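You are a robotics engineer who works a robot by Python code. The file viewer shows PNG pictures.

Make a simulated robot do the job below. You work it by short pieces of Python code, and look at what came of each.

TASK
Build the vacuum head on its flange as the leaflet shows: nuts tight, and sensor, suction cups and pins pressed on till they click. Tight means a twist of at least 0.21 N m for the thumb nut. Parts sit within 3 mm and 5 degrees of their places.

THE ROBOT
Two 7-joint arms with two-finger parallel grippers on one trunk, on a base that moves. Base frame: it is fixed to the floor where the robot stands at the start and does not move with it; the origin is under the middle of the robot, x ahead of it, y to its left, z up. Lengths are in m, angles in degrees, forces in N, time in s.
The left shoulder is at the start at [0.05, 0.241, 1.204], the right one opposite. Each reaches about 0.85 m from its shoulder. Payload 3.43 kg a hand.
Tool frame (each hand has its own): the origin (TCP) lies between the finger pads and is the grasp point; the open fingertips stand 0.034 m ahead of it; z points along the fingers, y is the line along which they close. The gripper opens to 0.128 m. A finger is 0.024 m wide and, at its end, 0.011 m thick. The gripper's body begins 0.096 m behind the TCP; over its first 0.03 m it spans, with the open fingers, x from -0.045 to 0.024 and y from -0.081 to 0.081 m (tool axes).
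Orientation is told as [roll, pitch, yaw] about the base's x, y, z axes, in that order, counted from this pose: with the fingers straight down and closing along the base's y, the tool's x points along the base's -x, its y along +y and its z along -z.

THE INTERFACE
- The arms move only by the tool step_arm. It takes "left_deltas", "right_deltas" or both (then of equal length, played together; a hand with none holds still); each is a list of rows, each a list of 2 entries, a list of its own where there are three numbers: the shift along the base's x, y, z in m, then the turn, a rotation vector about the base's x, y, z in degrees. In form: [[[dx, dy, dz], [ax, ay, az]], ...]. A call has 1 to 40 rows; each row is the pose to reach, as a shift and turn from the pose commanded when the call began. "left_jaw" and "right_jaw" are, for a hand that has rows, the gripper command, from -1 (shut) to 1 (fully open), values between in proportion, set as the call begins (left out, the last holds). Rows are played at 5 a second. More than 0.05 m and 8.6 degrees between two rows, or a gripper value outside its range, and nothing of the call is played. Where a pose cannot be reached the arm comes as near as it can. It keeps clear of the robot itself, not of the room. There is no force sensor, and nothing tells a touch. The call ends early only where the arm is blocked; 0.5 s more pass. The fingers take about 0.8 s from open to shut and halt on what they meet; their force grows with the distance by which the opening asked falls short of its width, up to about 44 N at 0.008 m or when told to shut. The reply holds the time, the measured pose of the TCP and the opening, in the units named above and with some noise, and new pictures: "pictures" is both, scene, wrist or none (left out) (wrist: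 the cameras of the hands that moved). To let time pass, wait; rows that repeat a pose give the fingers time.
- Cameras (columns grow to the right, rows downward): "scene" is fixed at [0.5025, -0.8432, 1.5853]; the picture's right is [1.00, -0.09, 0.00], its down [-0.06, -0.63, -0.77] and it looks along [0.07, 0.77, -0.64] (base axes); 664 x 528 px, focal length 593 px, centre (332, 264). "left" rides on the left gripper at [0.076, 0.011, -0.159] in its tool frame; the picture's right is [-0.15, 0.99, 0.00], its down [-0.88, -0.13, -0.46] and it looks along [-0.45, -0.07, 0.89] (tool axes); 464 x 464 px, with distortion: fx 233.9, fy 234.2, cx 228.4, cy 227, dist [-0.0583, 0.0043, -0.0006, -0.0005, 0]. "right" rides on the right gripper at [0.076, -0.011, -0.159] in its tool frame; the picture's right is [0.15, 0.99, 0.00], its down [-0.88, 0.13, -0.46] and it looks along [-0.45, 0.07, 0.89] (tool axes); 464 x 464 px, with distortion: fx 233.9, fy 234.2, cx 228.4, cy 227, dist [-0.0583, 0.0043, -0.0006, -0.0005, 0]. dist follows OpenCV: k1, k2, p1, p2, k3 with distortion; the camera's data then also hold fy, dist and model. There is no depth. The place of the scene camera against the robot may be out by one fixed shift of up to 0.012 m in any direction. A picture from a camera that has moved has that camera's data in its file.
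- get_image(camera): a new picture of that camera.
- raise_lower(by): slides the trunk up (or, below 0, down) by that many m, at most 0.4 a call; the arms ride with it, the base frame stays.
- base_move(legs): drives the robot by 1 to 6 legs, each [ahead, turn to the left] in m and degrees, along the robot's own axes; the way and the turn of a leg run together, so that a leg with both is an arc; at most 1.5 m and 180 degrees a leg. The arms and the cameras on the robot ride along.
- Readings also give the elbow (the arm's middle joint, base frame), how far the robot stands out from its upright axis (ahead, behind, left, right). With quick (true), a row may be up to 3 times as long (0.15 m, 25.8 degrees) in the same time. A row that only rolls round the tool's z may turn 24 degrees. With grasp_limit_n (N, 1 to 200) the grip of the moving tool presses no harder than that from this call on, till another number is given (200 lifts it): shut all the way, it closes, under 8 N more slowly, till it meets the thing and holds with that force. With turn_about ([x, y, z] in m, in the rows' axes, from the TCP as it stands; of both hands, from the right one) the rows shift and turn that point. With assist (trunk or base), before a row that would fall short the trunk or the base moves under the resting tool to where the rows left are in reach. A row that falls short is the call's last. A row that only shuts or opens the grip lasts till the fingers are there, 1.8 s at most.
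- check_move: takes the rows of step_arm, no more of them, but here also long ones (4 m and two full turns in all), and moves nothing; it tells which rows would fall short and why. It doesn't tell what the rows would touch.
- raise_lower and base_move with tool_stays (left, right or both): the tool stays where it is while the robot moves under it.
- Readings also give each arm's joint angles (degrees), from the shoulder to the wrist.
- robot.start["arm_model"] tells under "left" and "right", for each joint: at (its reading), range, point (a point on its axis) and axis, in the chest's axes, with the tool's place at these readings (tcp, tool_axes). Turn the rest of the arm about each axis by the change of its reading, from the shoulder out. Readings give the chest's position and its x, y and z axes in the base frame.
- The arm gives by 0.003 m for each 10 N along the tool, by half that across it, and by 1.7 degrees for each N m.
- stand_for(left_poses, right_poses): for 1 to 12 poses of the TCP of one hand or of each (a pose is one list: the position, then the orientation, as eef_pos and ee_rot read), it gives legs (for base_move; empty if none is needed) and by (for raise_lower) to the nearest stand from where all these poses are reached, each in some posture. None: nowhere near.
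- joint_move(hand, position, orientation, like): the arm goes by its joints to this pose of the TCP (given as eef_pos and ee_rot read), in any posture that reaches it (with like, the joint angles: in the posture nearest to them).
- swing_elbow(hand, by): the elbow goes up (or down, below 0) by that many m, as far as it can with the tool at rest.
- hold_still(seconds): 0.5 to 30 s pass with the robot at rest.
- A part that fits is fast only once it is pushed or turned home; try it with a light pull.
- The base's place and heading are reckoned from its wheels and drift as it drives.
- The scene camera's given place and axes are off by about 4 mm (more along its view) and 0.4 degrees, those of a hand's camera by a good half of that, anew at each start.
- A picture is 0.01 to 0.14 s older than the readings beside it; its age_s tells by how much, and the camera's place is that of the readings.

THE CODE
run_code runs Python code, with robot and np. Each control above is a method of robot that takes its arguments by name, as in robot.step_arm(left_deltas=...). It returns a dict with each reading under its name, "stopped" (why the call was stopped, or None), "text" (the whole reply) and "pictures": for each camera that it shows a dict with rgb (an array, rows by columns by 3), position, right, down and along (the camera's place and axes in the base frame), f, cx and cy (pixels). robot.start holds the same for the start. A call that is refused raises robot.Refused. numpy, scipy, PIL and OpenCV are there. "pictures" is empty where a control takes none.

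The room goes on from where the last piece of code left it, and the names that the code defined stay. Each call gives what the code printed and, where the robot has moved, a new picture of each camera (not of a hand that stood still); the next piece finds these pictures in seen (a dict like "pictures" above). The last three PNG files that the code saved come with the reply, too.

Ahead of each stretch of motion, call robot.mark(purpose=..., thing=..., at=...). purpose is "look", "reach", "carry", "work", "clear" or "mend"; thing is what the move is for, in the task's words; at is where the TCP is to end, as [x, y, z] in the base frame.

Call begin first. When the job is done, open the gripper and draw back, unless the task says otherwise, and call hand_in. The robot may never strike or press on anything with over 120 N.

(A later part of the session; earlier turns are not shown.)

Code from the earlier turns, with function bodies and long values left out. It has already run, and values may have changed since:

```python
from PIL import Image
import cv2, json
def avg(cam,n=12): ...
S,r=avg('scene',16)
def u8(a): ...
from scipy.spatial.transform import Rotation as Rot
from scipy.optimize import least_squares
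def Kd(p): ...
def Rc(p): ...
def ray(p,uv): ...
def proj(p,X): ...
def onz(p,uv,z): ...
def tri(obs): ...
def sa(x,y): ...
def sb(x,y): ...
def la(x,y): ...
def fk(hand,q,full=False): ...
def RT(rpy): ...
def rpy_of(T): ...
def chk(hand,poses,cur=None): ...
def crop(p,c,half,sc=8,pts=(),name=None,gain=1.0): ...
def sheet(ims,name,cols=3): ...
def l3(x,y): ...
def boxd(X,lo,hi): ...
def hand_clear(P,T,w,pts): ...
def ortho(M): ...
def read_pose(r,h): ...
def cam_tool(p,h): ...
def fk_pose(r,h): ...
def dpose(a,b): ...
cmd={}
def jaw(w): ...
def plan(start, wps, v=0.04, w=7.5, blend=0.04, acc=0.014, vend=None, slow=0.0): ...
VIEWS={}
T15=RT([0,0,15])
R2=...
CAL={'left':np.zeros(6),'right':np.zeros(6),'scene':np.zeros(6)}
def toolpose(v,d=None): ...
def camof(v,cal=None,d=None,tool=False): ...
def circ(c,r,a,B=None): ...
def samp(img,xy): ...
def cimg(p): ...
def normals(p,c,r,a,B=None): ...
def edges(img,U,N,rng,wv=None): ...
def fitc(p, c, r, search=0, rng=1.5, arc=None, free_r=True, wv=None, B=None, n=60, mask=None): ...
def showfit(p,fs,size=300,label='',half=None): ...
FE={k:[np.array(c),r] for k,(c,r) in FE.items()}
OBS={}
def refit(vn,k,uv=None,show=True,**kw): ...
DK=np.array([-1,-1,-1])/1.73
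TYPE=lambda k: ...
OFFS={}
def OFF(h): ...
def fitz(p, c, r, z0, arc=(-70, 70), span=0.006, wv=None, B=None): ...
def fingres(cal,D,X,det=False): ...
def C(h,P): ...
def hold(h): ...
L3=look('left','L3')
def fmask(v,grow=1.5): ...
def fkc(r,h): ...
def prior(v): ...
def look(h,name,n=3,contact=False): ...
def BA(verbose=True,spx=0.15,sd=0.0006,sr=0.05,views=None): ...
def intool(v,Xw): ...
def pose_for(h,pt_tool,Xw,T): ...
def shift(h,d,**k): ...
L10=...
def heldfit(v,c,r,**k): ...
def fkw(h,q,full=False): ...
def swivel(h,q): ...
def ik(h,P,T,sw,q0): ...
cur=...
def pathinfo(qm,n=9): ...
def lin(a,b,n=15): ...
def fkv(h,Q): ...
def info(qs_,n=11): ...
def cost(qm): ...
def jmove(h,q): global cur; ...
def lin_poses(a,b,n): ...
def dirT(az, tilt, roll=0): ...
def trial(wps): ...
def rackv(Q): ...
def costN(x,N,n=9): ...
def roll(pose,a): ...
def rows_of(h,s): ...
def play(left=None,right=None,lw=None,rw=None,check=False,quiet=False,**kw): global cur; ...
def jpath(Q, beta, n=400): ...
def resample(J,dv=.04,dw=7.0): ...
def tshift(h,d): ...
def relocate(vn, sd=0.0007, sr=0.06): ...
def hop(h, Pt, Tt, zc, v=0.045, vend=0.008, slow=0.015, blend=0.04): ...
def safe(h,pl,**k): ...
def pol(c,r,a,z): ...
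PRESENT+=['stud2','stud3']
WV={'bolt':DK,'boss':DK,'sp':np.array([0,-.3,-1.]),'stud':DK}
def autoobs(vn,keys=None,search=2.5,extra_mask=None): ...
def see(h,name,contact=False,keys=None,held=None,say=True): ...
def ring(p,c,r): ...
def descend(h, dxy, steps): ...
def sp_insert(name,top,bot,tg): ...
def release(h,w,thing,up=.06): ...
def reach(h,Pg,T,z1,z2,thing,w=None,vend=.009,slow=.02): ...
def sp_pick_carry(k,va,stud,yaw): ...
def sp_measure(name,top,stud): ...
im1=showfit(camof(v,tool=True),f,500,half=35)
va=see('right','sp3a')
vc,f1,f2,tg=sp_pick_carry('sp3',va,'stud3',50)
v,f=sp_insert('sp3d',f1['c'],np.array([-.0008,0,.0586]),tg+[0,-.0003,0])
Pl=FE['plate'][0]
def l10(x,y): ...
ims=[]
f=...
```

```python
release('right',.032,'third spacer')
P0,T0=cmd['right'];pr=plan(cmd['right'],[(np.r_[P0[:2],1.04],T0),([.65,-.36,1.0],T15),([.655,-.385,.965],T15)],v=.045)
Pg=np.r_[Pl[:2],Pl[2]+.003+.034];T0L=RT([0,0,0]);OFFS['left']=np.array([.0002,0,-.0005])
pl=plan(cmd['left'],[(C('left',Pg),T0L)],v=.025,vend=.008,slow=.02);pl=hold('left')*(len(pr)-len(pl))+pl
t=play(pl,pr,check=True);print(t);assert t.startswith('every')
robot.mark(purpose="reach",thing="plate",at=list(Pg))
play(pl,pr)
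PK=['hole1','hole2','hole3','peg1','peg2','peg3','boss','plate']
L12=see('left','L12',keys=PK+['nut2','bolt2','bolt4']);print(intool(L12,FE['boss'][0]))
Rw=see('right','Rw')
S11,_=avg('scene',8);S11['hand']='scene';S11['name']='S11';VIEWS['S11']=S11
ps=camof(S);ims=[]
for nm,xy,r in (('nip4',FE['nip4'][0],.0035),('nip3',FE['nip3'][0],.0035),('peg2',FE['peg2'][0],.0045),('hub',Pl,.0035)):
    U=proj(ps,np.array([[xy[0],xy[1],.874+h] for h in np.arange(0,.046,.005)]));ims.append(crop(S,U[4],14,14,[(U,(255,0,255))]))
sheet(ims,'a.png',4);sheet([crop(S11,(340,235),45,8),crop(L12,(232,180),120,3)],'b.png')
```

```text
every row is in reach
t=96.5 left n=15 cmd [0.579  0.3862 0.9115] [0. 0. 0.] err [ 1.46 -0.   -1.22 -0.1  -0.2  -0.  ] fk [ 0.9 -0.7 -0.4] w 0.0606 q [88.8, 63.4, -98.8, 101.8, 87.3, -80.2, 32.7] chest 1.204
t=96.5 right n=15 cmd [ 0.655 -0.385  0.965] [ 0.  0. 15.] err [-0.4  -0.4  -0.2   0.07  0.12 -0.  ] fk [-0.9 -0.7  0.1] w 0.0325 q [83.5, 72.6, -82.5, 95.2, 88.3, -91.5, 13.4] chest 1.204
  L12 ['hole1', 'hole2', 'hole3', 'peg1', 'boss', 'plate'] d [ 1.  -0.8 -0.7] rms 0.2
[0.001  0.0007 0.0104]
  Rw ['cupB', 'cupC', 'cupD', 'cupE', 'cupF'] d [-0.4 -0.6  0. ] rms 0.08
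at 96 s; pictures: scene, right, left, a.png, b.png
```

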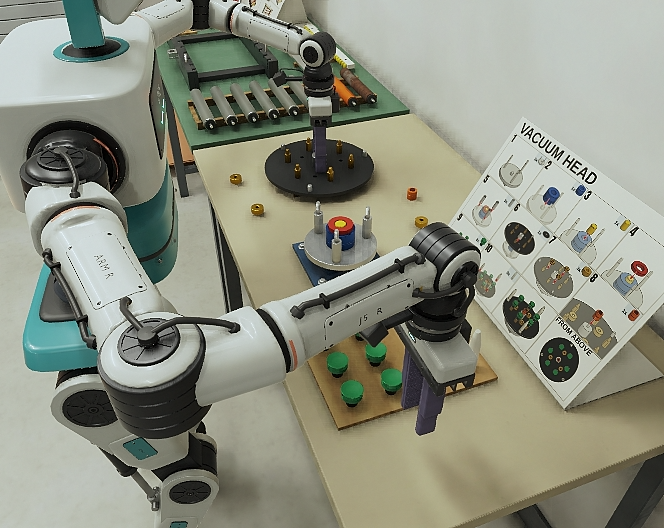

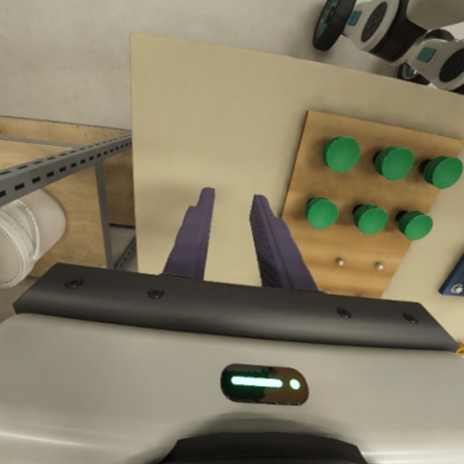

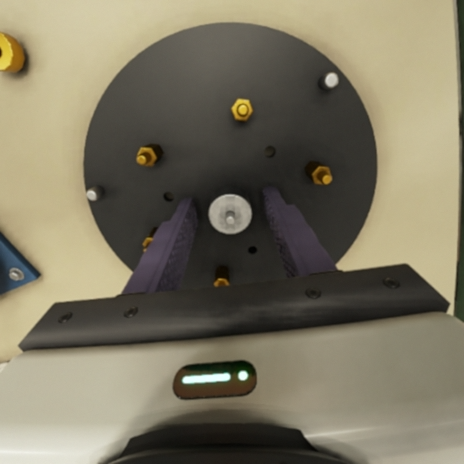

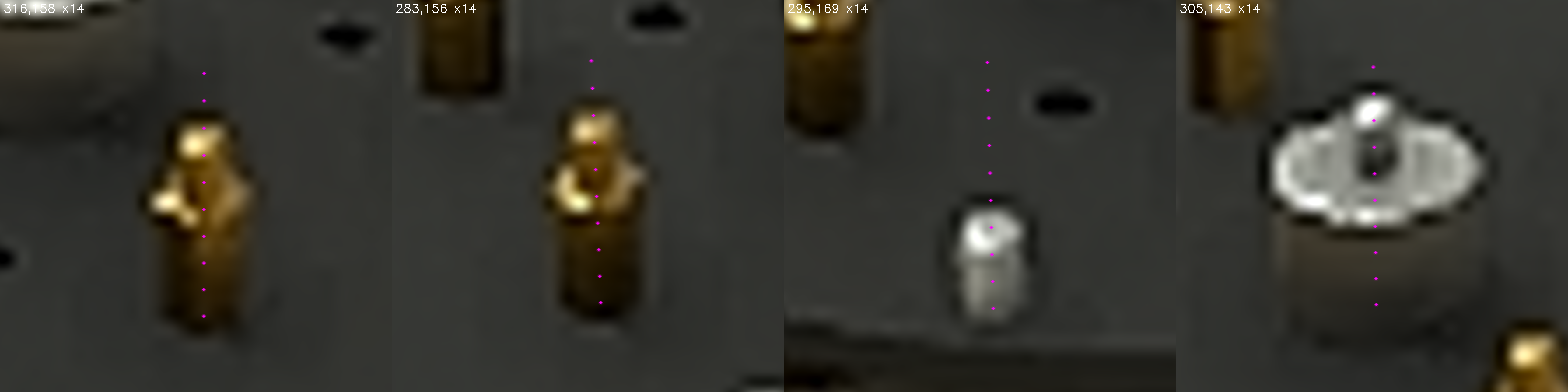

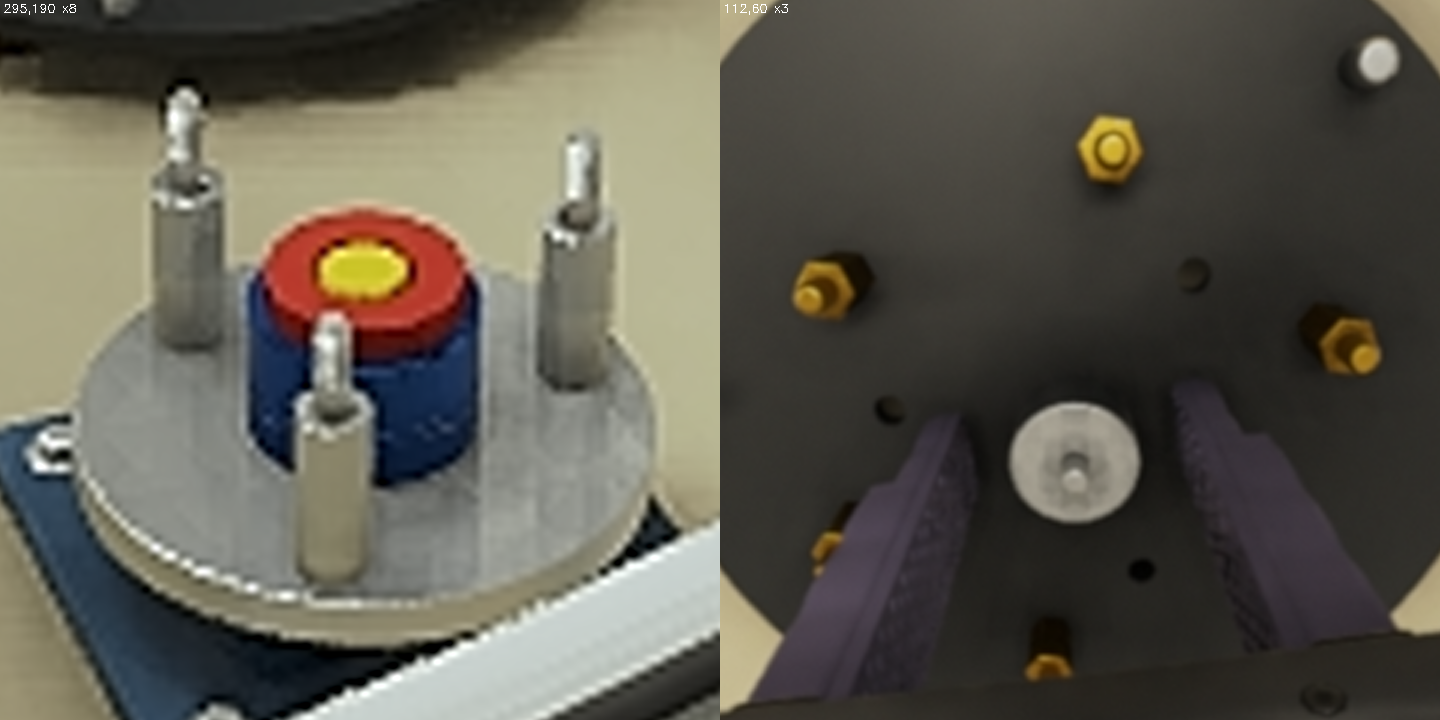

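```python
ims=[]
for i in (1,2,3): FE[f'peg{i}'][0]=onz(camof(L10),OBS['L10',f'peg{i}']['uv'],.888);FE[f'peg{i}'][1]=.0042;FE[f'hole{i}'][1]=.0046
for i in range(1,6): FE[f'nip{i}'][0]=onz(camof(L10),OBS['L10',f'nip{i}']['uv'],.907);FE[f'nip{i}'][1]=.003
FE['hub1'][0]=np.r_[Pl[:2],.910];FE['hub1'][1]=.0027
for k in ('peg1','peg2','hole1','hole2','hole3','nip1','nip2','nip3','nip5','hub1'): refit('L12',k,search=2,rng=1,wv=WV[TYPE(k)])
for k in ('peg2','hole1','hole2','hole3','hub1'): refit('S',k,search=1,rng=1,wv=WV[TYPE(k)])['s']=.3
for (vn,k),f in OBS.items():
    if TYPE(k) in ('nip','hub') and vn!='S': f['s']=.35
sheet(ims,'a.png',8)
X=BA(False,views=['S','L1','L2','L3','L4','L7','L8','L10','L11','L12','R1','R2','R3','R5','R6','R7','R11','R12','Rs1a','sp1c','sp2c','sp3c','sp3d','Rw'])
Pl=FE['plate'][0];print({h:np.round(CAL[h]*1000,2) for h in CAL})
for k in X:
    if TYPE(k) in ('hole','peg','nip','hub','boss'): d=X[k]-Pl;print(k,'R %.1f ang %.2f h %.1f'%(np.hypot(*d[:2])*1000,np.degrees(np.arctan2(d[1],d[0])),d[2]*1000))
F=FE['flange'][0];print(F,Pl,[(np.round(np.degrees(np.arctan2(*(X[k]-F)[1::-1])),2),np.hypot(*(X[k]-F)[:2]).round(4)) for k in ('stud2','stud3')])
play(left=hold('left'),lw=0,grasp_limit_n=200);cur['contact']=1
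L13=look('left','L13',contact=True);assert .031<cur['left_gripper_width']<.037
P0=cmd['left'][0];ptop=intool(L12,Pl)*[1,0,1];Ph=pose_for('left',ptop,np.r_[F[:2],.99],T0L)[0]
robot.mark(purpose="carry",thing="plate",at=list(Ph-[0,0,.043]))
safe('left',plan(cmd['left'],[(np.r_[P0[:2],Ph[2]+.005],T0L),(np.r_[Ph[:2],Ph[2]+.005],T0L)],v=.03,acc=.008,blend=.06))
L14=look('left','L14',contact=True);S12,_=avg('scene',6);S12['hand']='scene';S12['name']='S12'
sheet([crop(L14,(232,170),200,2),crop(S12,(330,195),100,4)],'b.png')
```

```text
{'left': array([ 1.09,  0.11, -0.44,  2.41, -3.78, -0.14]), 'right': array([-1.88, -4.09,  2.3 , -3.56, -2.58, -0.09]), 'scene': array([ -4.16, -10.16,   0.57,   1.03,  -3.46,   2.9 ])}
boss R 0.3 ang -158.88 h 26.3
hole1 R 55.0 ang 135.83 h 0.3
hole2 R 55.1 ang -104.60 h 0.3
hole3 R 54.8 ang 15.49 h 0.3
hub1 R 0.8 ang -177.51 h 37.0
nip1 R 76.4 ang 165.76 h 29.9
nip2 R 77.2 ang 105.13 h 29.9
nip3 R 77.1 ang -133.86 h 29.9
nip4 R 77.3 ang -74.18 h 29.9
nip5 R 77.0 ang -13.17 h 29.9
peg1 R 117.5 ang 135.79 h 13.4
peg2 R 117.2 ang -104.59 h 13.4
peg3 R 116.5 ang 15.65 h 13.4
[0.5958 0.0481 0.8965] [0.5793 0.3864 0.874 ] [(np.float64(135.7), np.float64(0.0551)), (np.float64(-104.83), np.float64(0.0549))]
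t=97.5 left n=1 cmd [0.579  0.3862 0.9115] [0. 0. 0.] err [ 0.76  1.   -0.82 -0.2  -0.2  -0.  ] fk [ 0.2 -0.1 -0.6] w 0.0333 q [88.7, 63.6, -98.7, 101.9, 87.3, -80.2, 32.6] chest 1.204
t=101.9 left n=19 cmd [0.5963 0.0481 1.0325] [0. 0. 0.] err [ 0.52  0.21  0.8  -0.1  -0.2  -0.  ] fk [ 1.4  0.2 -0.9] w 0.0333 q [100.7, 13.2, -91.5, 91.4, 100.2, -90.6, 72.3] chest 1.2042
at 102 s; pictures: scene, left, a.png, b.png
```

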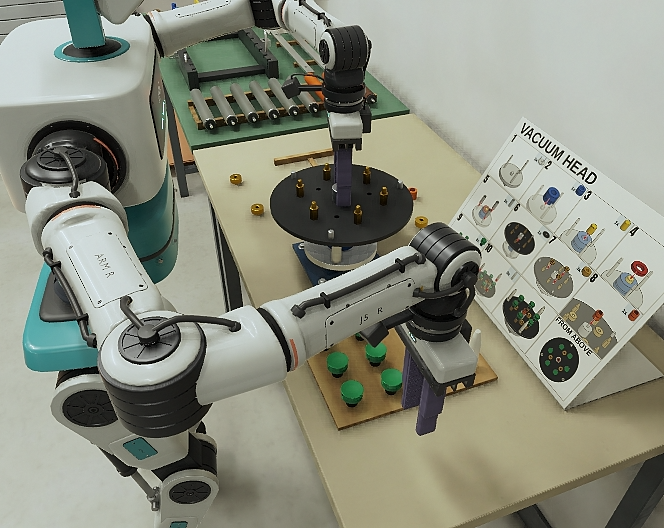

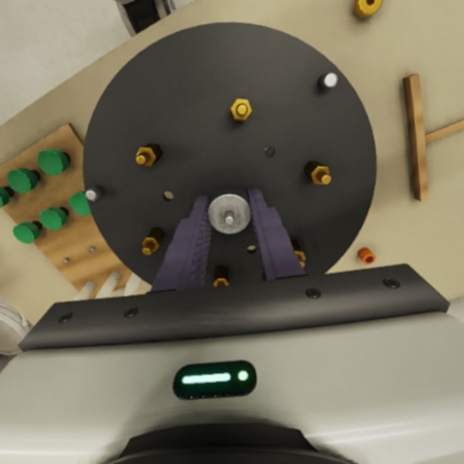

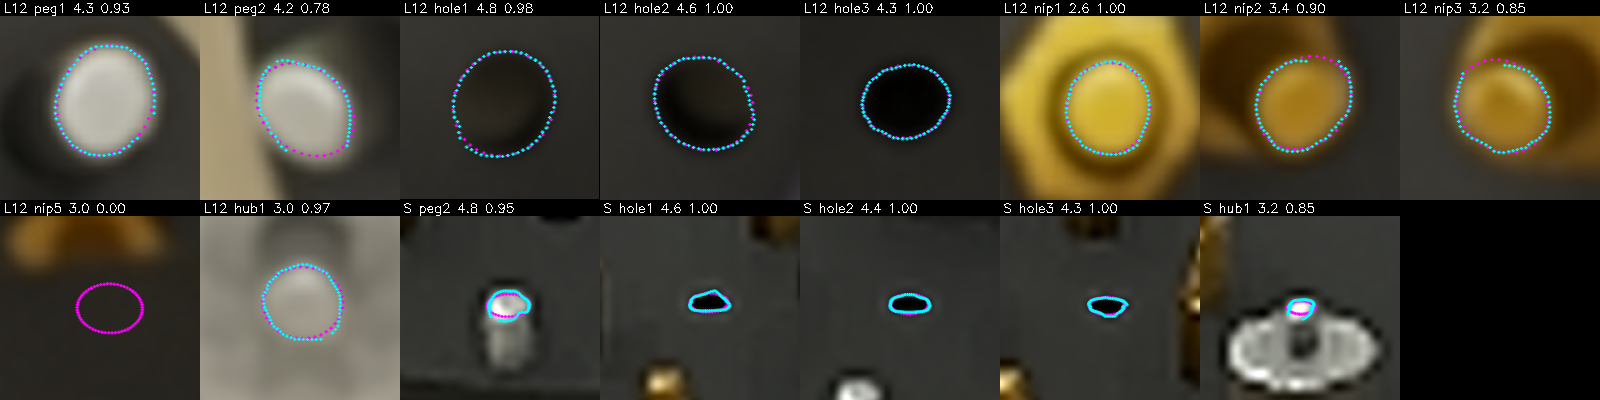

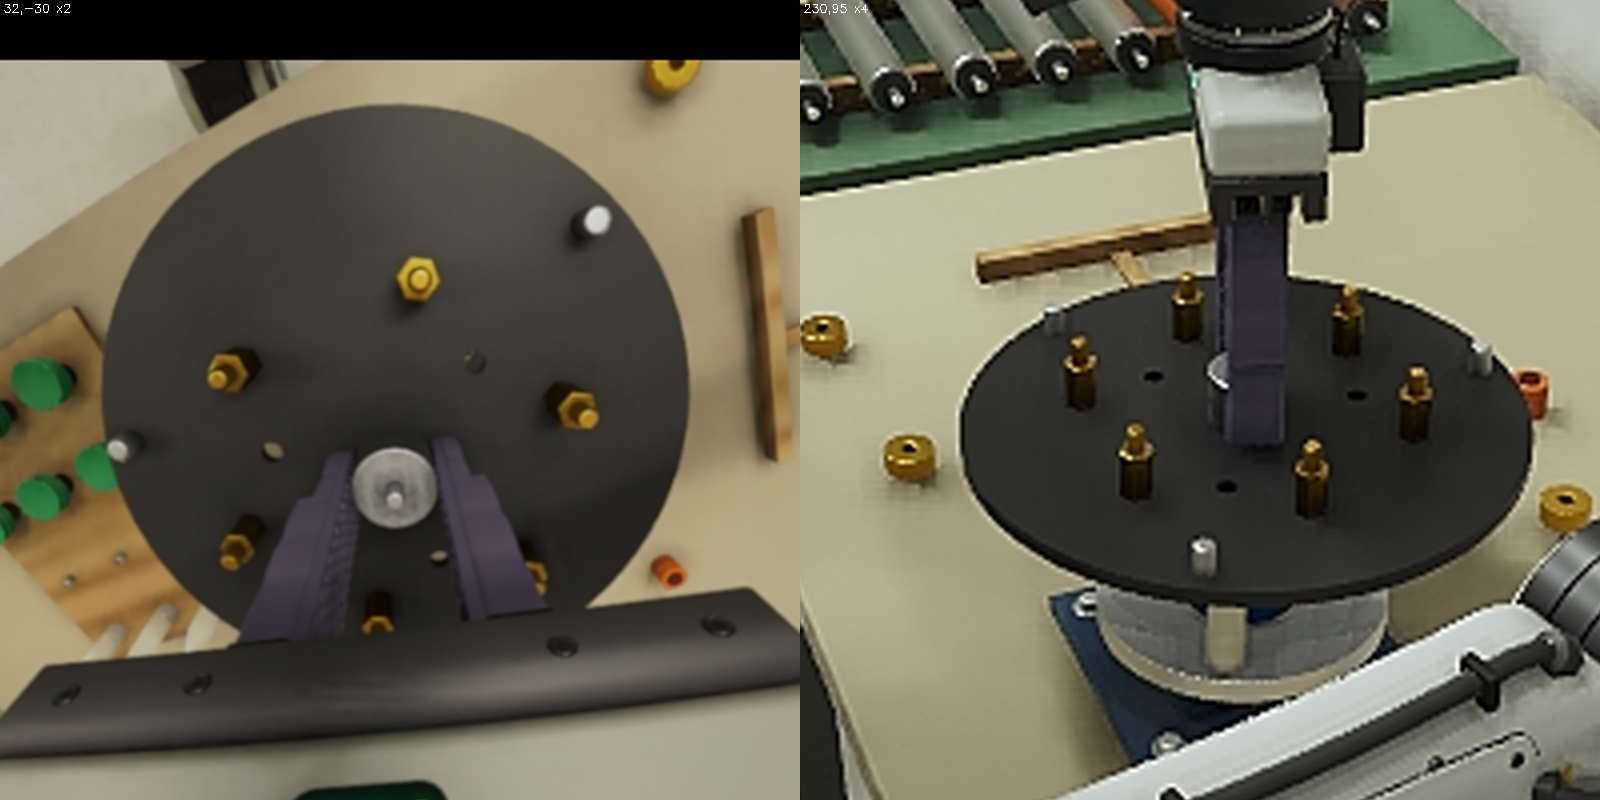

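```python
del OBS['L12','nip5']
PRESENT=[k for k in PRESENT if k not in('plate','boss','flange','stud2','stud3')]
PM={'plate':(np.zeros(3),.13),'boss':(np.array([0,0,.0263]),.0175)}
for i,a in enumerate((120,240,0)): PM[f'hole{i+1}']=(pol([0,0],.055,a,0),.0046);PM[f'peg{i+1}']=(pol([0,0],.1174,a,.0135),.0043)
def plate_pose(views,c0,ang0,skip=(),tilt_sd=1.0):
    x=np.r_[c0,0,0,np.radians(ang0)];PP=lambda x:(x[:3],Rot.from_euler('zyx',[x[5],x[4],x[3]]).as_matrix())
    for it in range(2):
        c,R=PP(x);ob=[]
        for v in views:
            p=camof(v);m=None
            if v['hand']!='scene':
                yy,xx=np.mgrid[:464,:464];m=fmask(v)|(yy>(258+(xx-50)*.1 if v['hand']=='right' else 296-(xx-50)*.1))
            for k,(q,r) in PM.items():
                if (v['name'],k) in skip: continue
                u=proj(p,c+R@q)
                if k!='plate' and (u.min()<8 or u.max()>456 or (m is not None and m[int(u[1]),int(u[0])])): continue
                f=fitc(p,c+R@q,r,search=2 if it==0 else 0,rng=1.5 if r>.01 else 1,wv=WV.get(TYPE(k)),B=R,mask=m,n=150 if k=='plate' else 40)
                if f['ok']>(.3 if k=='plate' else .7) and abs(f['r']-r)<max(.0008,r*.02): ob.append((v,p,k,f))
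        def res(x,det=False):
            c,R=PP(x);o=[];dd={}
            for v,p,k,f in ob:
                q,r=PM[k]
                if k=='plate':
                    if 'rays' not in f: f['rays']=np.array([ray(p,e) for e in f['E']])
                    V=f['rays'];t=((c-p['position'])@R[:,2])/(V@R[:,2]);X=p['position']+V*t[:,None]
                    e=(np.linalg.norm(X-c,axis=1)-r)/(t/p['f']);o.append(e/(.25*np.sqrt(len(e)/8)));dd[v['name'],k]=np.round([e.mean(),e.std()],2)
                else:
                    e=proj(p,c+R@q)-f['uv'];dd[v['name'],k]=np.round(e,2);e=e/.2;o.append(e/(1+(e/2)**2)**.25)
            o.append(x[3:5]/np.radians(tilt_sd));return dd if det else np.concatenate(o)
        x=least_squares(res,x,x_scale=1e-3).x
    print('plate',x[:3],'tilt',np.round(np.degrees(x[3:5]),2),'ang %.2f'%np.degrees(x[5]));print('  ',{a+k:e.tolist() for (a,k),e in res(x,True).items()})
    return x,PP(x),ob
print(autoobs('L14',['cupA','cupB','cupE','cupF','sensor']));relocate('L14');print(L14['d'][:3]*1000,L14.get('rms'))
P,T=toolpose(L14);c0=P+T@ptop
xa,_,_=plate_pose([L14],c0,15.6);xb,_,_=plate_pose([S12],c0,15.6,tilt_sd=.3);xc,(c,R),ob=plate_pose([L14,S12],c0,15.6)
for i,k in enumerate(('stud2','stud3','stud1')): print(k,np.round((c+R@(PM[f'hole{i+1}'][0]-[0,0,.006])-FE[k][0])*1000,1))
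sheet([showfit(p,f,180,v['name']+k) for v,p,k,f in ob],'a.png',7)
```

```text
['cupA', 'cupB', 'cupF']
[1.0849 0.1447 0.1263] 0.017814858543828062
plate [0.5963 0.0484 0.9952] tilt [ 0.01 -0.11] ang 15.60
   {'L14plate': [-0.02, 0.1], 'L14peg1': [-0.01, 0.03], 'L14peg2': [0.04, 0.01]}
plate [0.5967 0.0492 0.9934] tilt [0.15 0.1 ] ang 15.72
   {'S12plate': [0.04, 0.3], 'S12hole1': [-0.02, 0.16], 'S12hole2': [0.12, 0.08], 'S12peg2': [-0.07, -0.02], 'S12hole3': [-0.03, 0.05], 'S12peg3': [0.46, -0.25]}
plate [0.5964 0.048  0.9946] tilt [0.17 0.11] ang 15.65
   {'L14plate': [0.28, 0.25], 'L14peg1': [-0.73, 0.17], 'L14peg2': [0.17, -0.01], 'S12plate': [-0.1, 0.41], 'S12hole1': [-0.14, -0.07], 'S12hole2': [-0.03, -0.09], 'S12peg2': [-0.29, -0.17], 'S12hole3': [-0.08, -0.14], 'S12peg3': [0.46, -0.42]}
stud2 [ 0.8 -0.1 22.6]
stud3 [ 1.1 -0.2 22.3]
stud1 [ 0.6  0.2 22.5]
at 102 s; pictures: a.png
```

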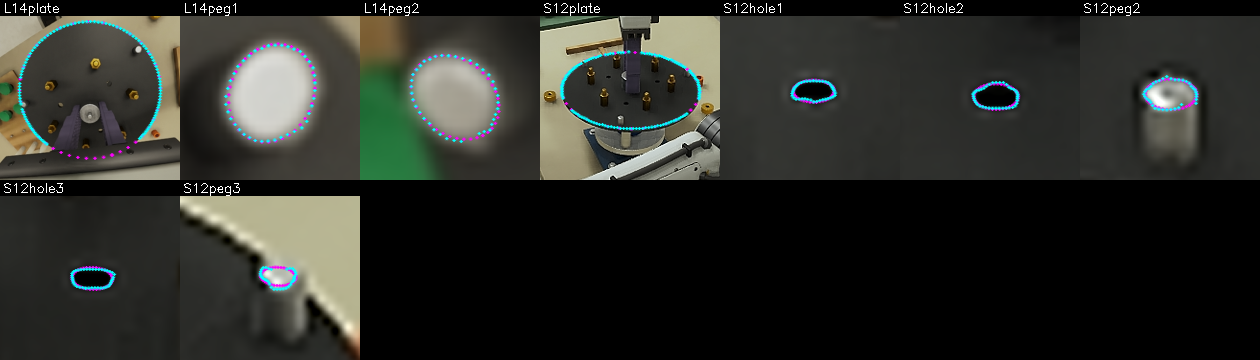

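```python
P0,T0=cmd['left'];Tn=RT([0,0,-.2])
play(left=plan(cmd['left'],[(P0+[-.0008,0,-.0192],Tn)],v=.008))
def plate_check(name):
    v=look('left',name,contact=True);print(autoobs(name,['cupA','cupB','cupD','cupE','cupF','sensor','nut2']));relocate(name);print(v['d'][:3]*1000,v.get('rms'))
    Sx,_=avg('scene',5);Sx['hand']='scene';Sx['name']='S'+name
    P,T=toolpose(v);c0=P+T@ptop
    plate_pose([v],c0,15.4);x,(c,R),ob=plate_pose([v,Sx],c0,15.4)
    ims=[]
    for i,k in enumerate(('stud2','stud3','stud1')):
        print(k,np.round((c+R@(PM[f'hole{i+1}'][0]-[0,0,.006])-FE[k][0])*1000,1))
        p=camof(v);h=c+R@PM[f'hole{i+1}'][0];ims.append(crop(v,proj(p,h),12,16,[(ring(p,h,.0046)['U'],(255,0,255)),(ring(p,FE[k][0],.0029)['U'],(0,255,255))],gain=2))
    ims.append(crop(Sx,(340,225),80,2.4));sheet(ims,'a.png',4);return v,x
L15,x15=plate_check('L15')
```

```text
t=103.1 left n=3 cmd [0.5955 0.0481 1.0133] [ 0.   0.  -0.2] err [ 1.72  1.01 -1.5  -0.2  -0.2   0.2 ] fk [ 0.8  0.2 -0.9] w 0.0333 q [98.8, 13.4, -92.6, 92.3, 98.4, -89.0, 72.7] chest 1.2043
['cupA', 'cupD', 'cupE']
[ 1.4339  0.4184 -0.8052] 0.06040775043681245
plate [0.5959 0.0486 0.9751] tilt [-0.1  -0.02] ang 15.64
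   {'L15plate': [-0.02, 0.1], 'L15peg1': [-0.01, 0.03], 'L15peg2': [0.04, 0.01]}
plate [0.5959 0.0485 0.975 ] tilt [0.01 0.07] ang 15.63
   {'L15plate': [0.03, 0.13], 'L15peg1': [-0.14, 0.09], 'L15peg2': [0.03, -0.07], 'SL15plate': [0.01, 0.27], 'SL15hole1': [0.06, 0.04], 'SL15hole2': [-0.05, 0.01], 'SL15peg2': [0.08, 0.05], 'SL15hole3': [-0.05, 0.05], 'SL15peg3': [0.38, -0.2]}
stud2 [0.3 0.3 2.9]
stud3 [0.6 0.2 2.9]
stud1 [0.1 0.6 2.9]
at 103 s; pictures: scene, left, a.png
```

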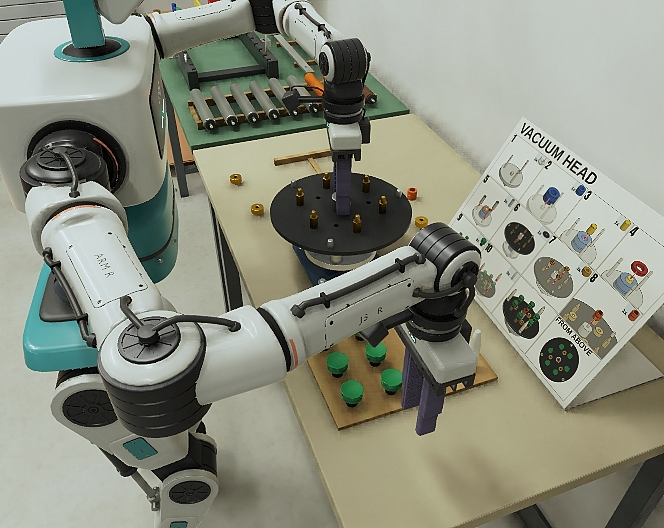

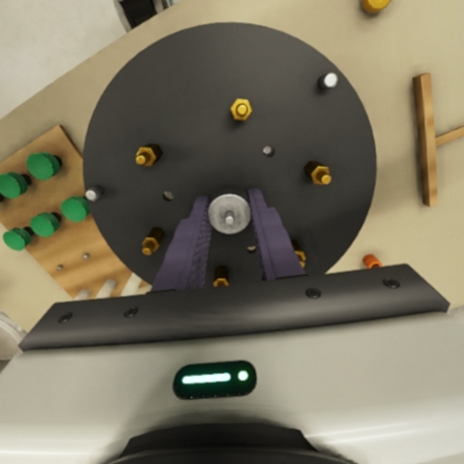

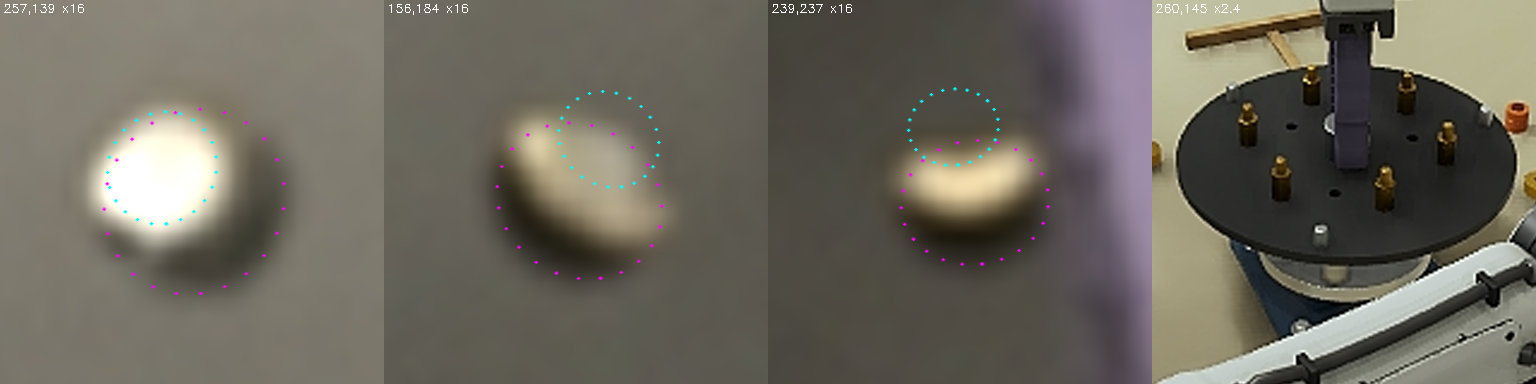

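```python
P0,T0=cmd['left'];Tn=RT([0,0,-.4]);d=np.array([-.0003,-.0004,0])
play(left=[(P0+d-[0,0,z],Tn) for z in np.cumsum([.001,.002,.002,.003,.005,.006,.005,.003,.0015])]);cur['contact']=1
L16,x16=plate_check('L16')
```

```text
t=105.0 left n=9 cmd [0.5952 0.0477 0.9848] [ 0.   0.  -0.4] err [ 1.82  0.71  1.   -0.   -0.3  -0.  ] fk [1.3 0.1 1.9] w 0.0333 q [96.2, 13.3, -94.1, 92.7, 95.7, -86.9, 72.8] chest 1.2044
['cupA', 'cupD', 'cupE']
[1.3122 0.1871 2.1282] 0.08018041504786799
plate [0.5955 0.0481 0.9495] tilt [-0.04 -0.2 ] ang 15.23
   {'L16plate': [0.0, 0.11], 'L16peg1': [0.01, 0.02], 'L16peg2': [-0.02, 0.03]}
plate [0.5955 0.048  0.9495] tilt [ 0.03 -0.14] ang 15.22
   {'L16plate': [0.01, 0.12], 'L16peg1': [-0.01, 0.08], 'L16peg2': [-0.05, -0.0], 'SL16plate': [0.0, 0.27], 'SL16peg1': [-0.15, -0.13], 'SL16peg2': [0.09, 0.11]}
stud2 [  0.2   0.1 -22.8]
stud3 [ -0.2  -0.2 -22.8]
stud1 [ -0.1  -0.2 -22.5]
at 105 s; pictures: scene, left, a.png
```

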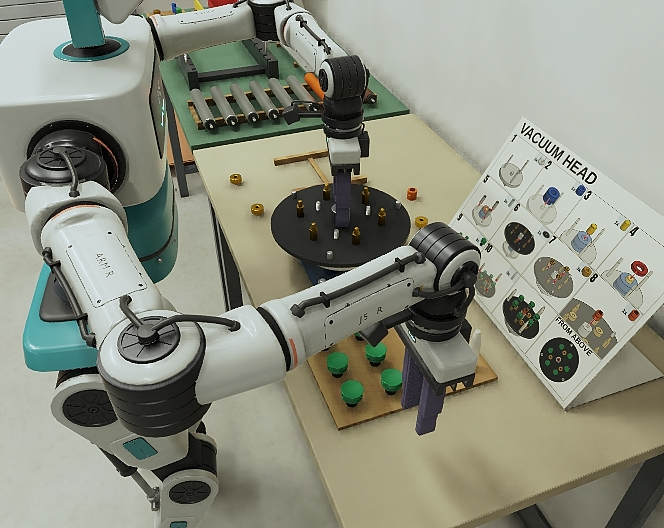

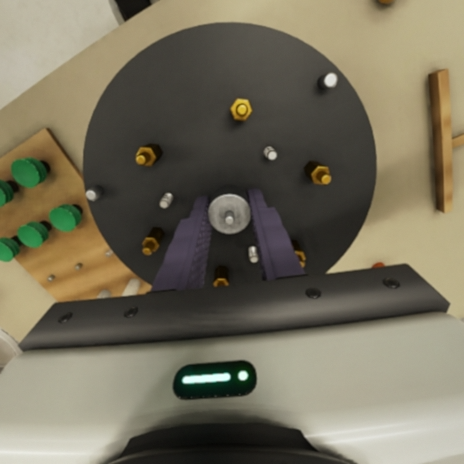

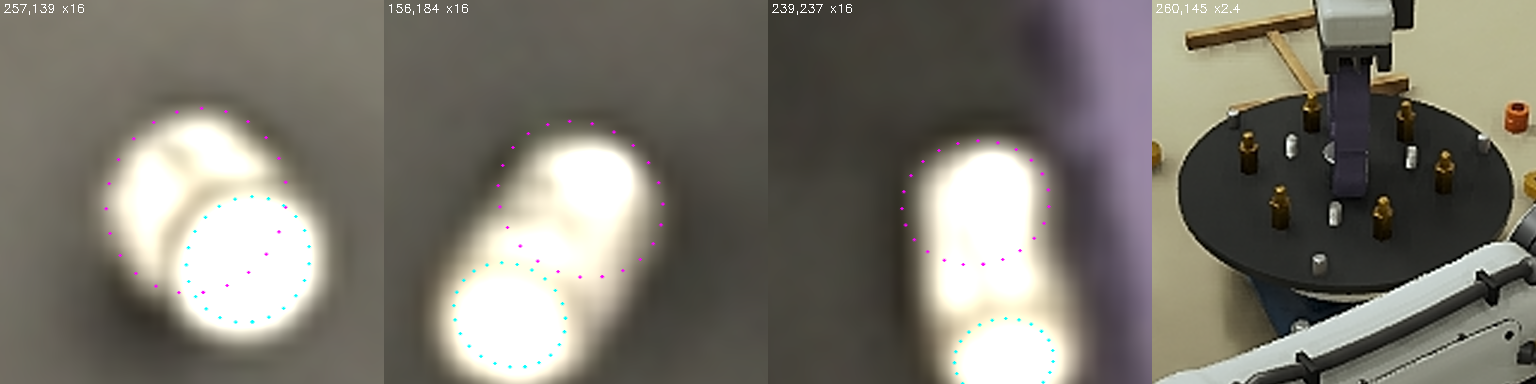

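```python
XP,(PC,PR_),_=plate_pose([L16],x16[:3],15.3)
ims=[]
for v in (L3,R2):
    pt=camof(v,tool=True);w=v['w']/2
    # rectify onto the fingers' near face (x=+0.012)
    ys=np.arange(-.07,.07,.0002);zs=np.arange(-.04,.04,.0002);Y,Z=np.meshgrid(ys,zs)
    U=proj(pt,np.stack([np.full_like(Y,.012),Y,Z],-1)).astype(np.float32);im=u8(1.6*cv2.remap(cimg(v),U[...,0],U[...,1],cv2.INTER_CUBIC)).copy()
    for sg in(-1,1):
        for dy in (0,.011,.02): x=int((sg*(w+dy)+.07)/.0002);im[::6,x]=(255,255,0)
    for z in (.034,.024,.014,.004,-.006): y=int((z+.04)/.0002);im[y,::6]=(0,255,255)
    ims.append(im)
sheet(ims,'a.png',2)
sheet([crop(S12,(345,185),35,12),crop(VIEWS['S11'],(425,400),50,8.4)],'b.png')
```

```text
plate [0.5955 0.0481 0.9495] tilt [-0.04 -0.2 ] ang 15.23
   {'L16plate': [0.01, 0.11], 'L16peg1': [0.01, 0.02], 'L16peg2': [-0.02, 0.03]}
at 105 s; pictures: a.png, b.png
```

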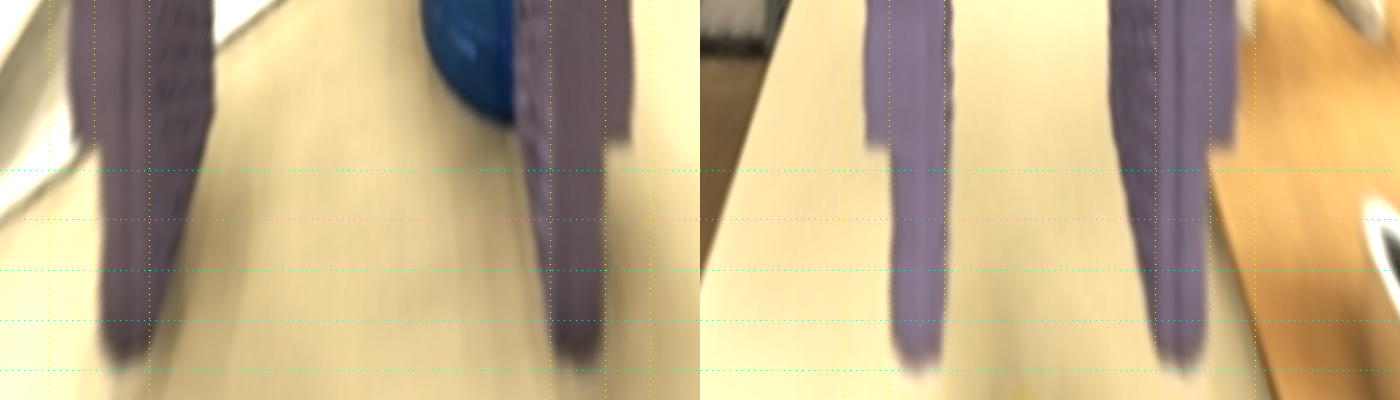

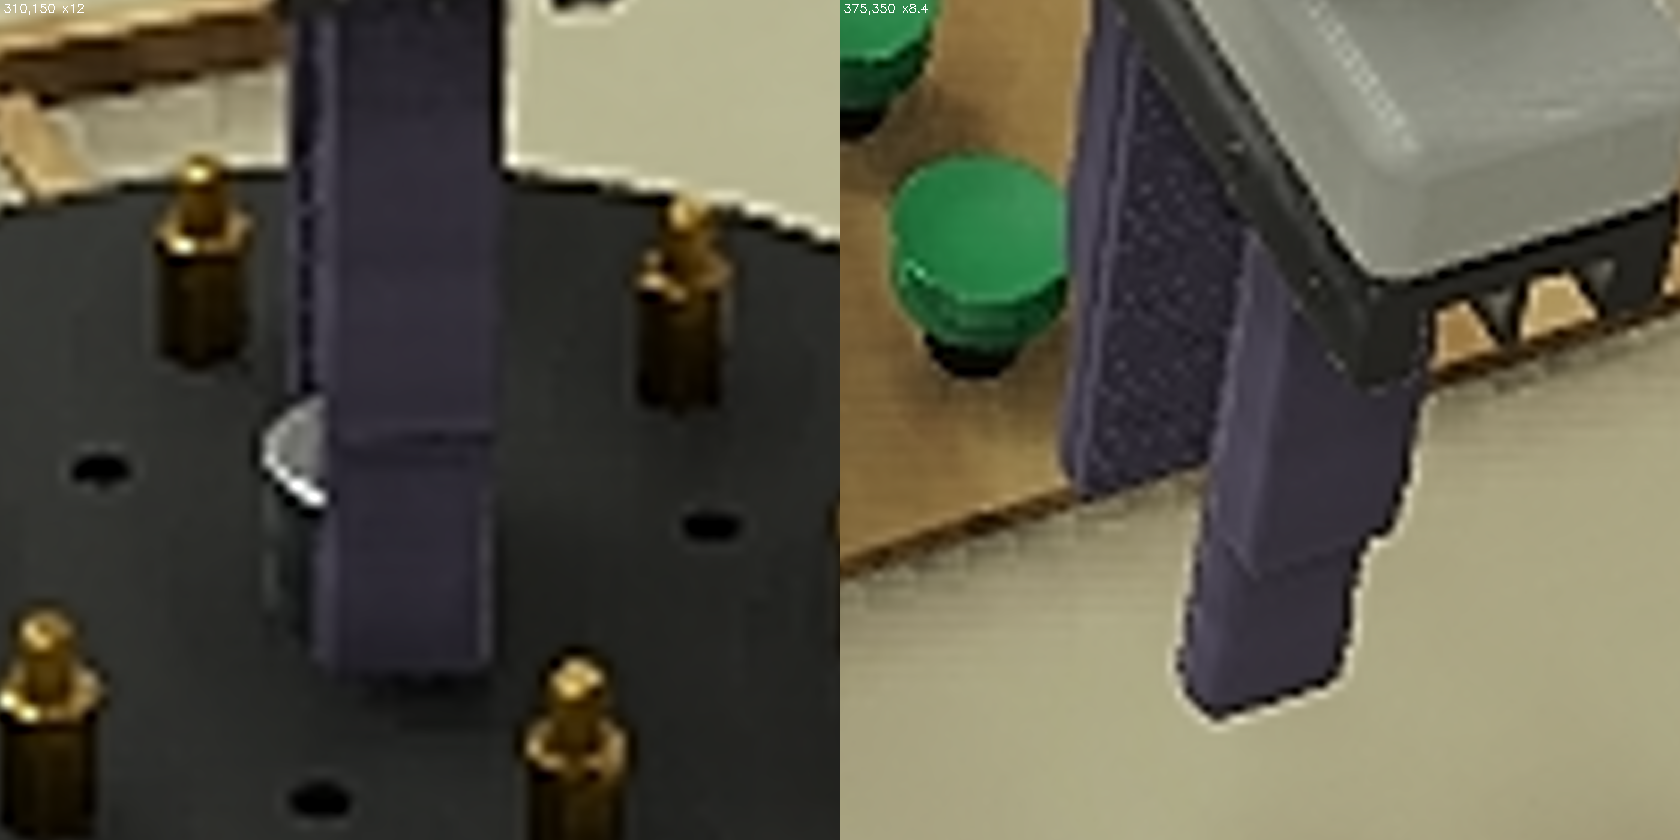

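```python
qL=np.array(cur['left_joint angles'])
for k in ('nut1','nut2','nut3','sensor','stud1','stud2','stud3'):
    P=FE[k][0]+[0,0,.026];q,c=ik('left',P,T0L,88,qL);print(k,FE[k][0],np.round(q),round(c,2))
P0,T0=cmd['left']
for k in ('nut1','nut2','nut3'):
  for yaw in (30,60,90):
    Pg=FE[k][0]+[0,0,.0255];T=RT([0,0,yaw])
    print(k,yaw,play(left=[(np.r_[P0[:2],1.04],T0),(np.r_[Pg[:2],.98 if k!='nut3' else 1.0],T),(Pg,T)],check=True)[:130])
print([l for l in cur['text'].split('\n') if 'allow' in l])
```

```text
nut1 [0.3817 0.3595 0.866 ] [ 140.   96. -158.  143.   72.  -83.   44.] 0.0
nut2 [0.4326 0.2285 0.866 ] [ 81.  57. -99. 138.  74. -83.  77.] 0.0
nut3 [0.7782 0.1515 0.866 ] [ 83.  -0. -94.  30.  90. -82.  25.] 0.0
sensor [0.7797 0.2607 0.871 ] [ 84.  13. -93.  36.  90. -83.  17.] 0.0
stud1 [0.6488 0.0627 0.9661] [ 93.  11. -90.  80.  93. -91.  62.] 0.0
stud2 [0.5563 0.0866 0.9662] [ 94.  22. -90. 106.  94. -90.  78.] 0.0
stud3 [ 0.5817 -0.005   0.9662] [ 94.   5. -90.  88.  94. -91.  78.] 0.0
nut1 30 left hand would fall short: row 2 (row 2: joint 4 at its end (1 is at the shoulder); short by 0.024 m and 2.0 degrees; another pos
nut1 60 left hand would fall short: row 2 (row 2: joint 4 at its end (1 is at the shoulder); short by 0.024 m and 4.0 degrees; another pos
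nut1 90 left hand would fall short: row 2 (row 2: joint 4 at its end (1 is at the shoulder); short by 0.023 m and 5.0 degrees; another pos
nut2 30 every row is in reach
nut2 60 every row is in reach
nut2 90 every row is in reach
nut3 30 every row is in reach
nut3 60 every row is in reach
nut3 90 every row is in reach
["left joints allow a turn about the tool's z of: [240.0, -100.0]"]
at 105 s; pictures: scene
```

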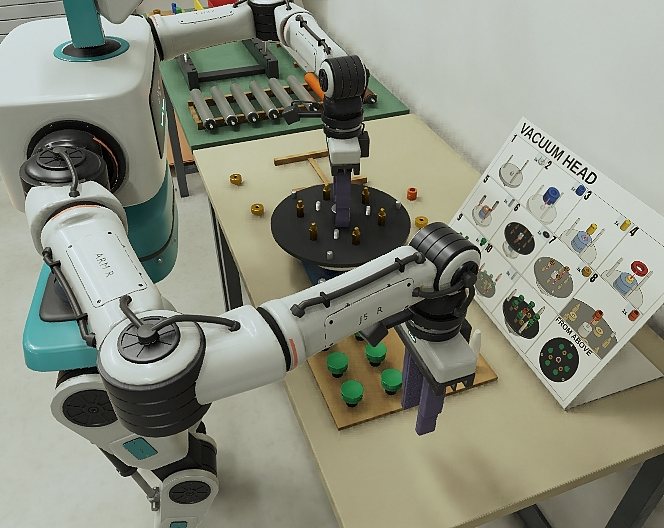

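```python
release('left',.046,'plate')
L17=look('left','L17');autoobs('L17',['cupA','cupB','cupD','cupE','cupF']);relocate('L17')
XP,(PC,PR_),_=plate_pose([L17],XP[:3],15.3,tilt_sd=.05)
def set_plate(c,ang):
    global PRESENT
    FE['Plate']=[np.array(c),.13];FE['Boss']=[np.array(c)+[0,0,.0263],.0175]
    for i in range(3): FE[f'Peg{i+1}']=[pol(c,.1174,ang+120*i,c[2]+.0135),.0043]
    for i in range(6): FE[f'Nip{i+1}']=[pol(c,.0763,ang+30+60*i,c[2]+.033),.003]
    FE['Hub1']=[np.array(c)+[0,0,.036],.0028]
set_plate(PC,np.degrees(XP[5]));WV.update(Peg=DK,Boss=DK,Nip=DK,Hub=DK)
PRESENT=[k for k in PRESENT if k[:4]!='bolt']+['Plate','Boss','Peg1','Peg2','Peg3','stud1','stud2','stud3']
T=RT([0,0,45]);Pg=FE['nut2'][0]+[0,0,-.0085+.034]
reach('left',Pg,T,1.045,1.0,'first thumb nut',vend=.008,slow=.02)
va=see('left','n2a');f0=fitc(camof(va),FE['nut2'][0],.0137,search=3,mask=fmask(va));fh=fitc(camof(va),f0['c'],.0045,search=1,wv=-DK);print(intool(va,f0['c']),f0['r'],f0['ok'],intool(va,fh['c']),fh['r'])
sheet([showfit(camof(va),[f0,fh],600,half=35)],'a.png')
```

```text
plate [0.5955 0.0481 0.9498] tilt [ 0.02 -0.02] ang 15.34
   {'L17plate': [0.03, 0.12], 'L17boss': [0.24, 0.03], 'L17peg1': [0.0, 0.07], 'L17peg2': [-0.23, 0.09]}
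t=109.1 left n=15 cmd [0.4324 0.2285 0.892 ] [ 0.  0. 45.] err [ 0.22 -1.07 -0.95  0.07  0.07 -0.  ] fk [ 2.2 -1.1 -0.1] w 0.0463 q [88.7, 55.9, -107.8, 138.5, 75.1, -78.3, 123.5] chest 1.2048
  n2a ['nut2', 'nut1'] d [ 0.6 -0.8 -0.4] rms 0.28
[-0.0006  0.0008  0.0256] 0.013657321366539382 0.9666666666666667 [-0.0006  0.0009  0.0256] 0.004548097685197345
at 109 s; pictures: scene, left, a.png
```

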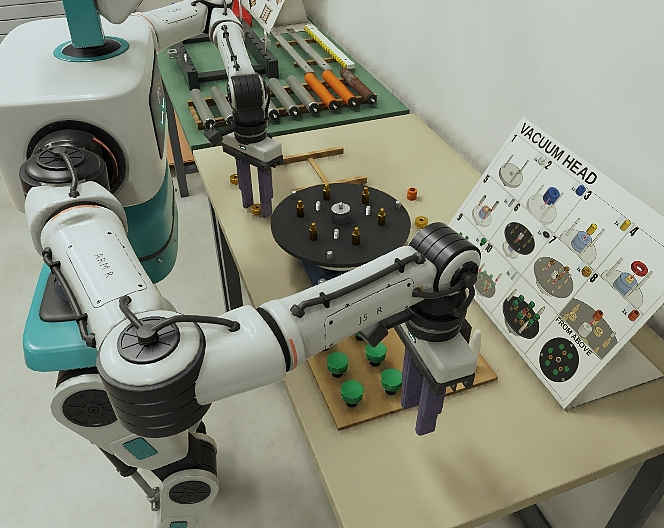

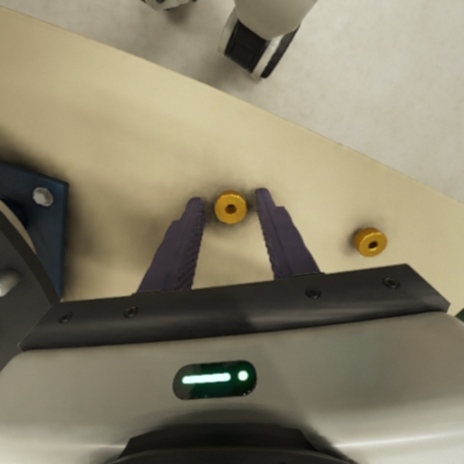

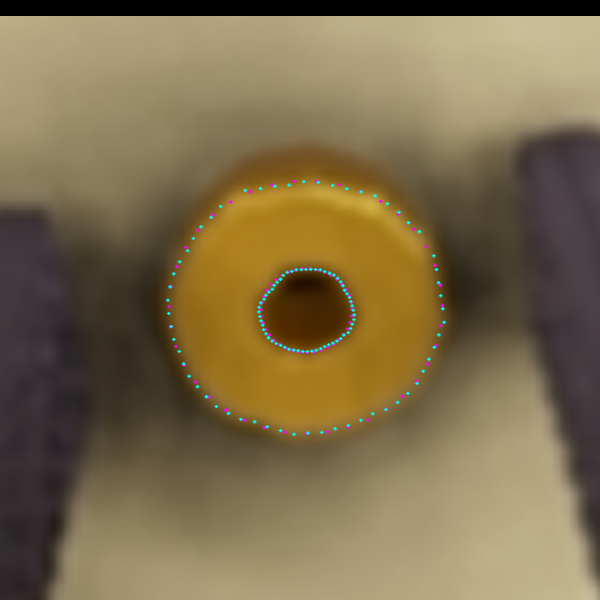

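```python
def nut_meas(name,top,stud,show=True):
    v=see('left',name,held=[(top,.0145),(top+[0,0,.01],.0145)],contact=True);pt=camof(v,tool=True)
    f1=heldfit(v,top,.0045,search=1.5,wv=-DK);f2=heldfit(v,f1['c'],.0137,free_r=False);tg=intool(v,FE[stud][0])
    print('  hole',f1['c'],round(f1['r']*1000,2),round(f1['ok'],2),'rim',f2['c'],'target',tg)
    if show: sheet([showfit(pt,[f1,f2,ring(pt,tg,.003)],600,half=45)],'a.png')
    return v,f1,f2,tg
def nut_carry(k,va,stud,yaw,wps=None):
    f0=fitc(camof(va),FE[k][0],.0137,search=3,mask=fmask(va));top=intool(va,f0['c']);assert np.hypot(*top[:2])<.004 and f0['ok']>.6
    play(left=hold('left'),lw=0,grasp_limit_n=20);cur['contact']=1;assert .024<cur['left_gripper_width']<.03
    PRESENT.remove(k);top=top*[1,0,1];T=RT([0,0,yaw]);Ph=pose_for('left',top+[0,0,.016],FE[stud][0]+[0,0,.006],T)[0];P0,T0=cmd['left']
    robot.mark(purpose="carry",thing="thumb nut",at=list(Ph-[0,0,.012]))
    safe('left',plan(cmd['left'],(wps or [(np.r_[P0[:2],1.045],T0)])+[(np.r_[Ph[:2],1.05],T),(Ph,T)],v=.04,vend=.01,slow=.005,blend=.05))
    return nut_meas(k+'c',top,stud)
v,f1,f2,tg=nut_carry('nut2',va,'stud2',82)
print([l for l in cur['text'].split('\n') if 'allow' in l])
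```

```text
t=110.8 left n=1 cmd [0.4324 0.2285 0.892 ] [ 0.  0. 45.] err [ 0.12 -0.87 -1.15  0.   -0.14  0.1 ] fk [ 2.5 -1.  -0.1] w 0.0267 q [88.7, 55.9, -107.8, 138.5, 75.0, -78.3, 123.5] chest 1.2048
t=113.8 left n=13 cmd [0.556  0.086  1.0143] [ 0.  0. 82.] err [ 2.79 -0.23  0.02  0.09 -0.11 -0.  ] fk [2.3 0.  0.1] w 0.0267 q [104.7, 21.7, -98.2, 105.5, 102.4, -83.9, 158.3] chest 1.2058
  nut2c ['Plate', 'Boss', 'stud1', 'stud3'] d [ 1.6  0.1 -0.4] rms 0.35
  hole [-0.0004  0.0002  0.0256] 4.62 0.88 rim [-0.0005  0.0003  0.0256] target [-0.0002  0.0014  0.0477]
["left joints allow a turn about the tool's z of: [330.0, -50.0]"]
at 114 s; pictures: scene, left, a.png
```

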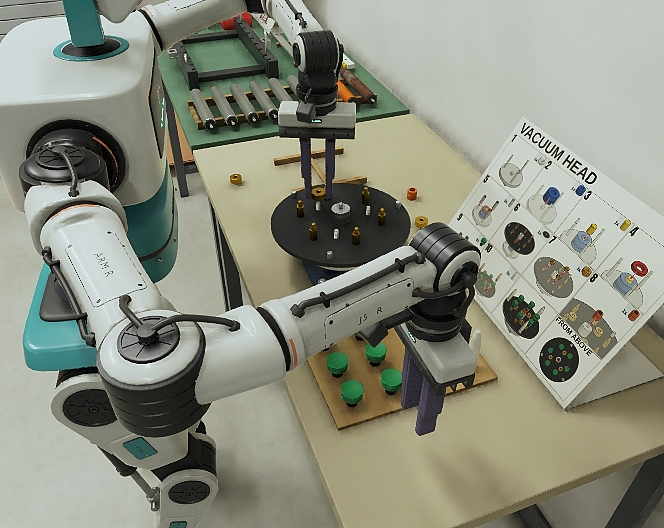

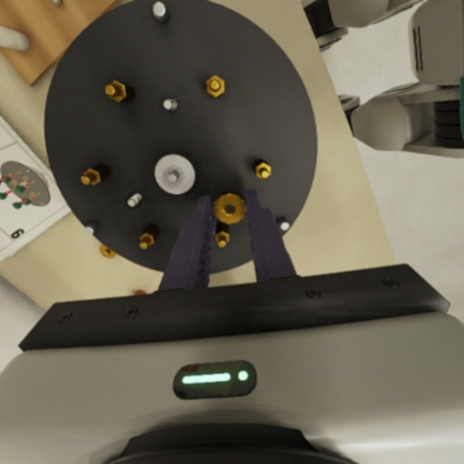

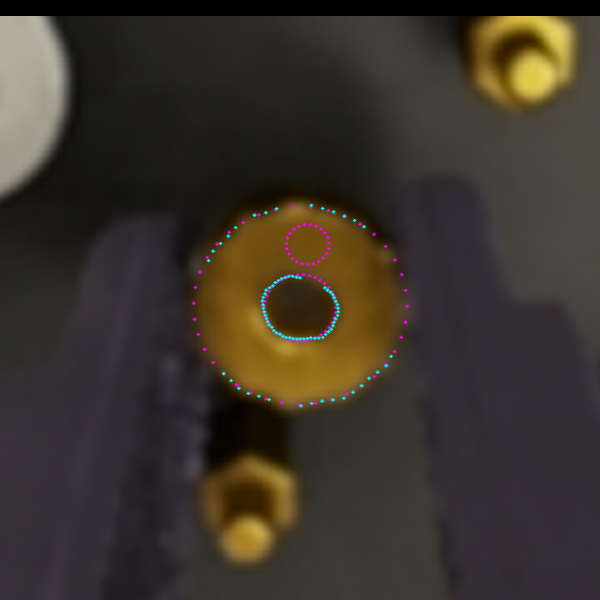

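```python
def resid(vn,name=None):
    v=VIEWS[vn];p=camof(v);ks=[k for vv,k in OBS if vv==vn];print({k:np.round(proj(p,FE[k][0])-OBS[vn,k]['uv'],2).tolist() for k in ks})
    return [showfit(p,[OBS[vn,k],ring(p,*FE[k])],200,k) for k in ks]
ims=resid('nut2c');p=camof(v)
for k in ('Peg1','Peg2','Peg3','Nip1','Nip2','Nip3','Nip4','Nip5','Nip6','Hub1'): ims.append(showfit(p,[ring(p,*FE[k])],200,k))
sheet(ims,'a.png',7)
S13,_=avg('scene',5);S13['hand']='scene';ps=camof(S13);P,T=toolpose(v);nt=P+T@f1['c']
sheet([crop(S13,proj(ps,FE['stud2'][0]),22,16,[(ring(ps,nt,.0137)['U'],(255,0,255)),(ring(ps,FE['stud2'][0],.0037)['U'],(255,0,0))])],'b.png')
```

```text
{'Plate': [-0.26, 0.06], 'Boss': [-0.2, 0.37], 'stud1': [0.08, -0.36], 'stud3': [0.77, -0.09]}
at 114 s; pictures: a.png, b.png
```

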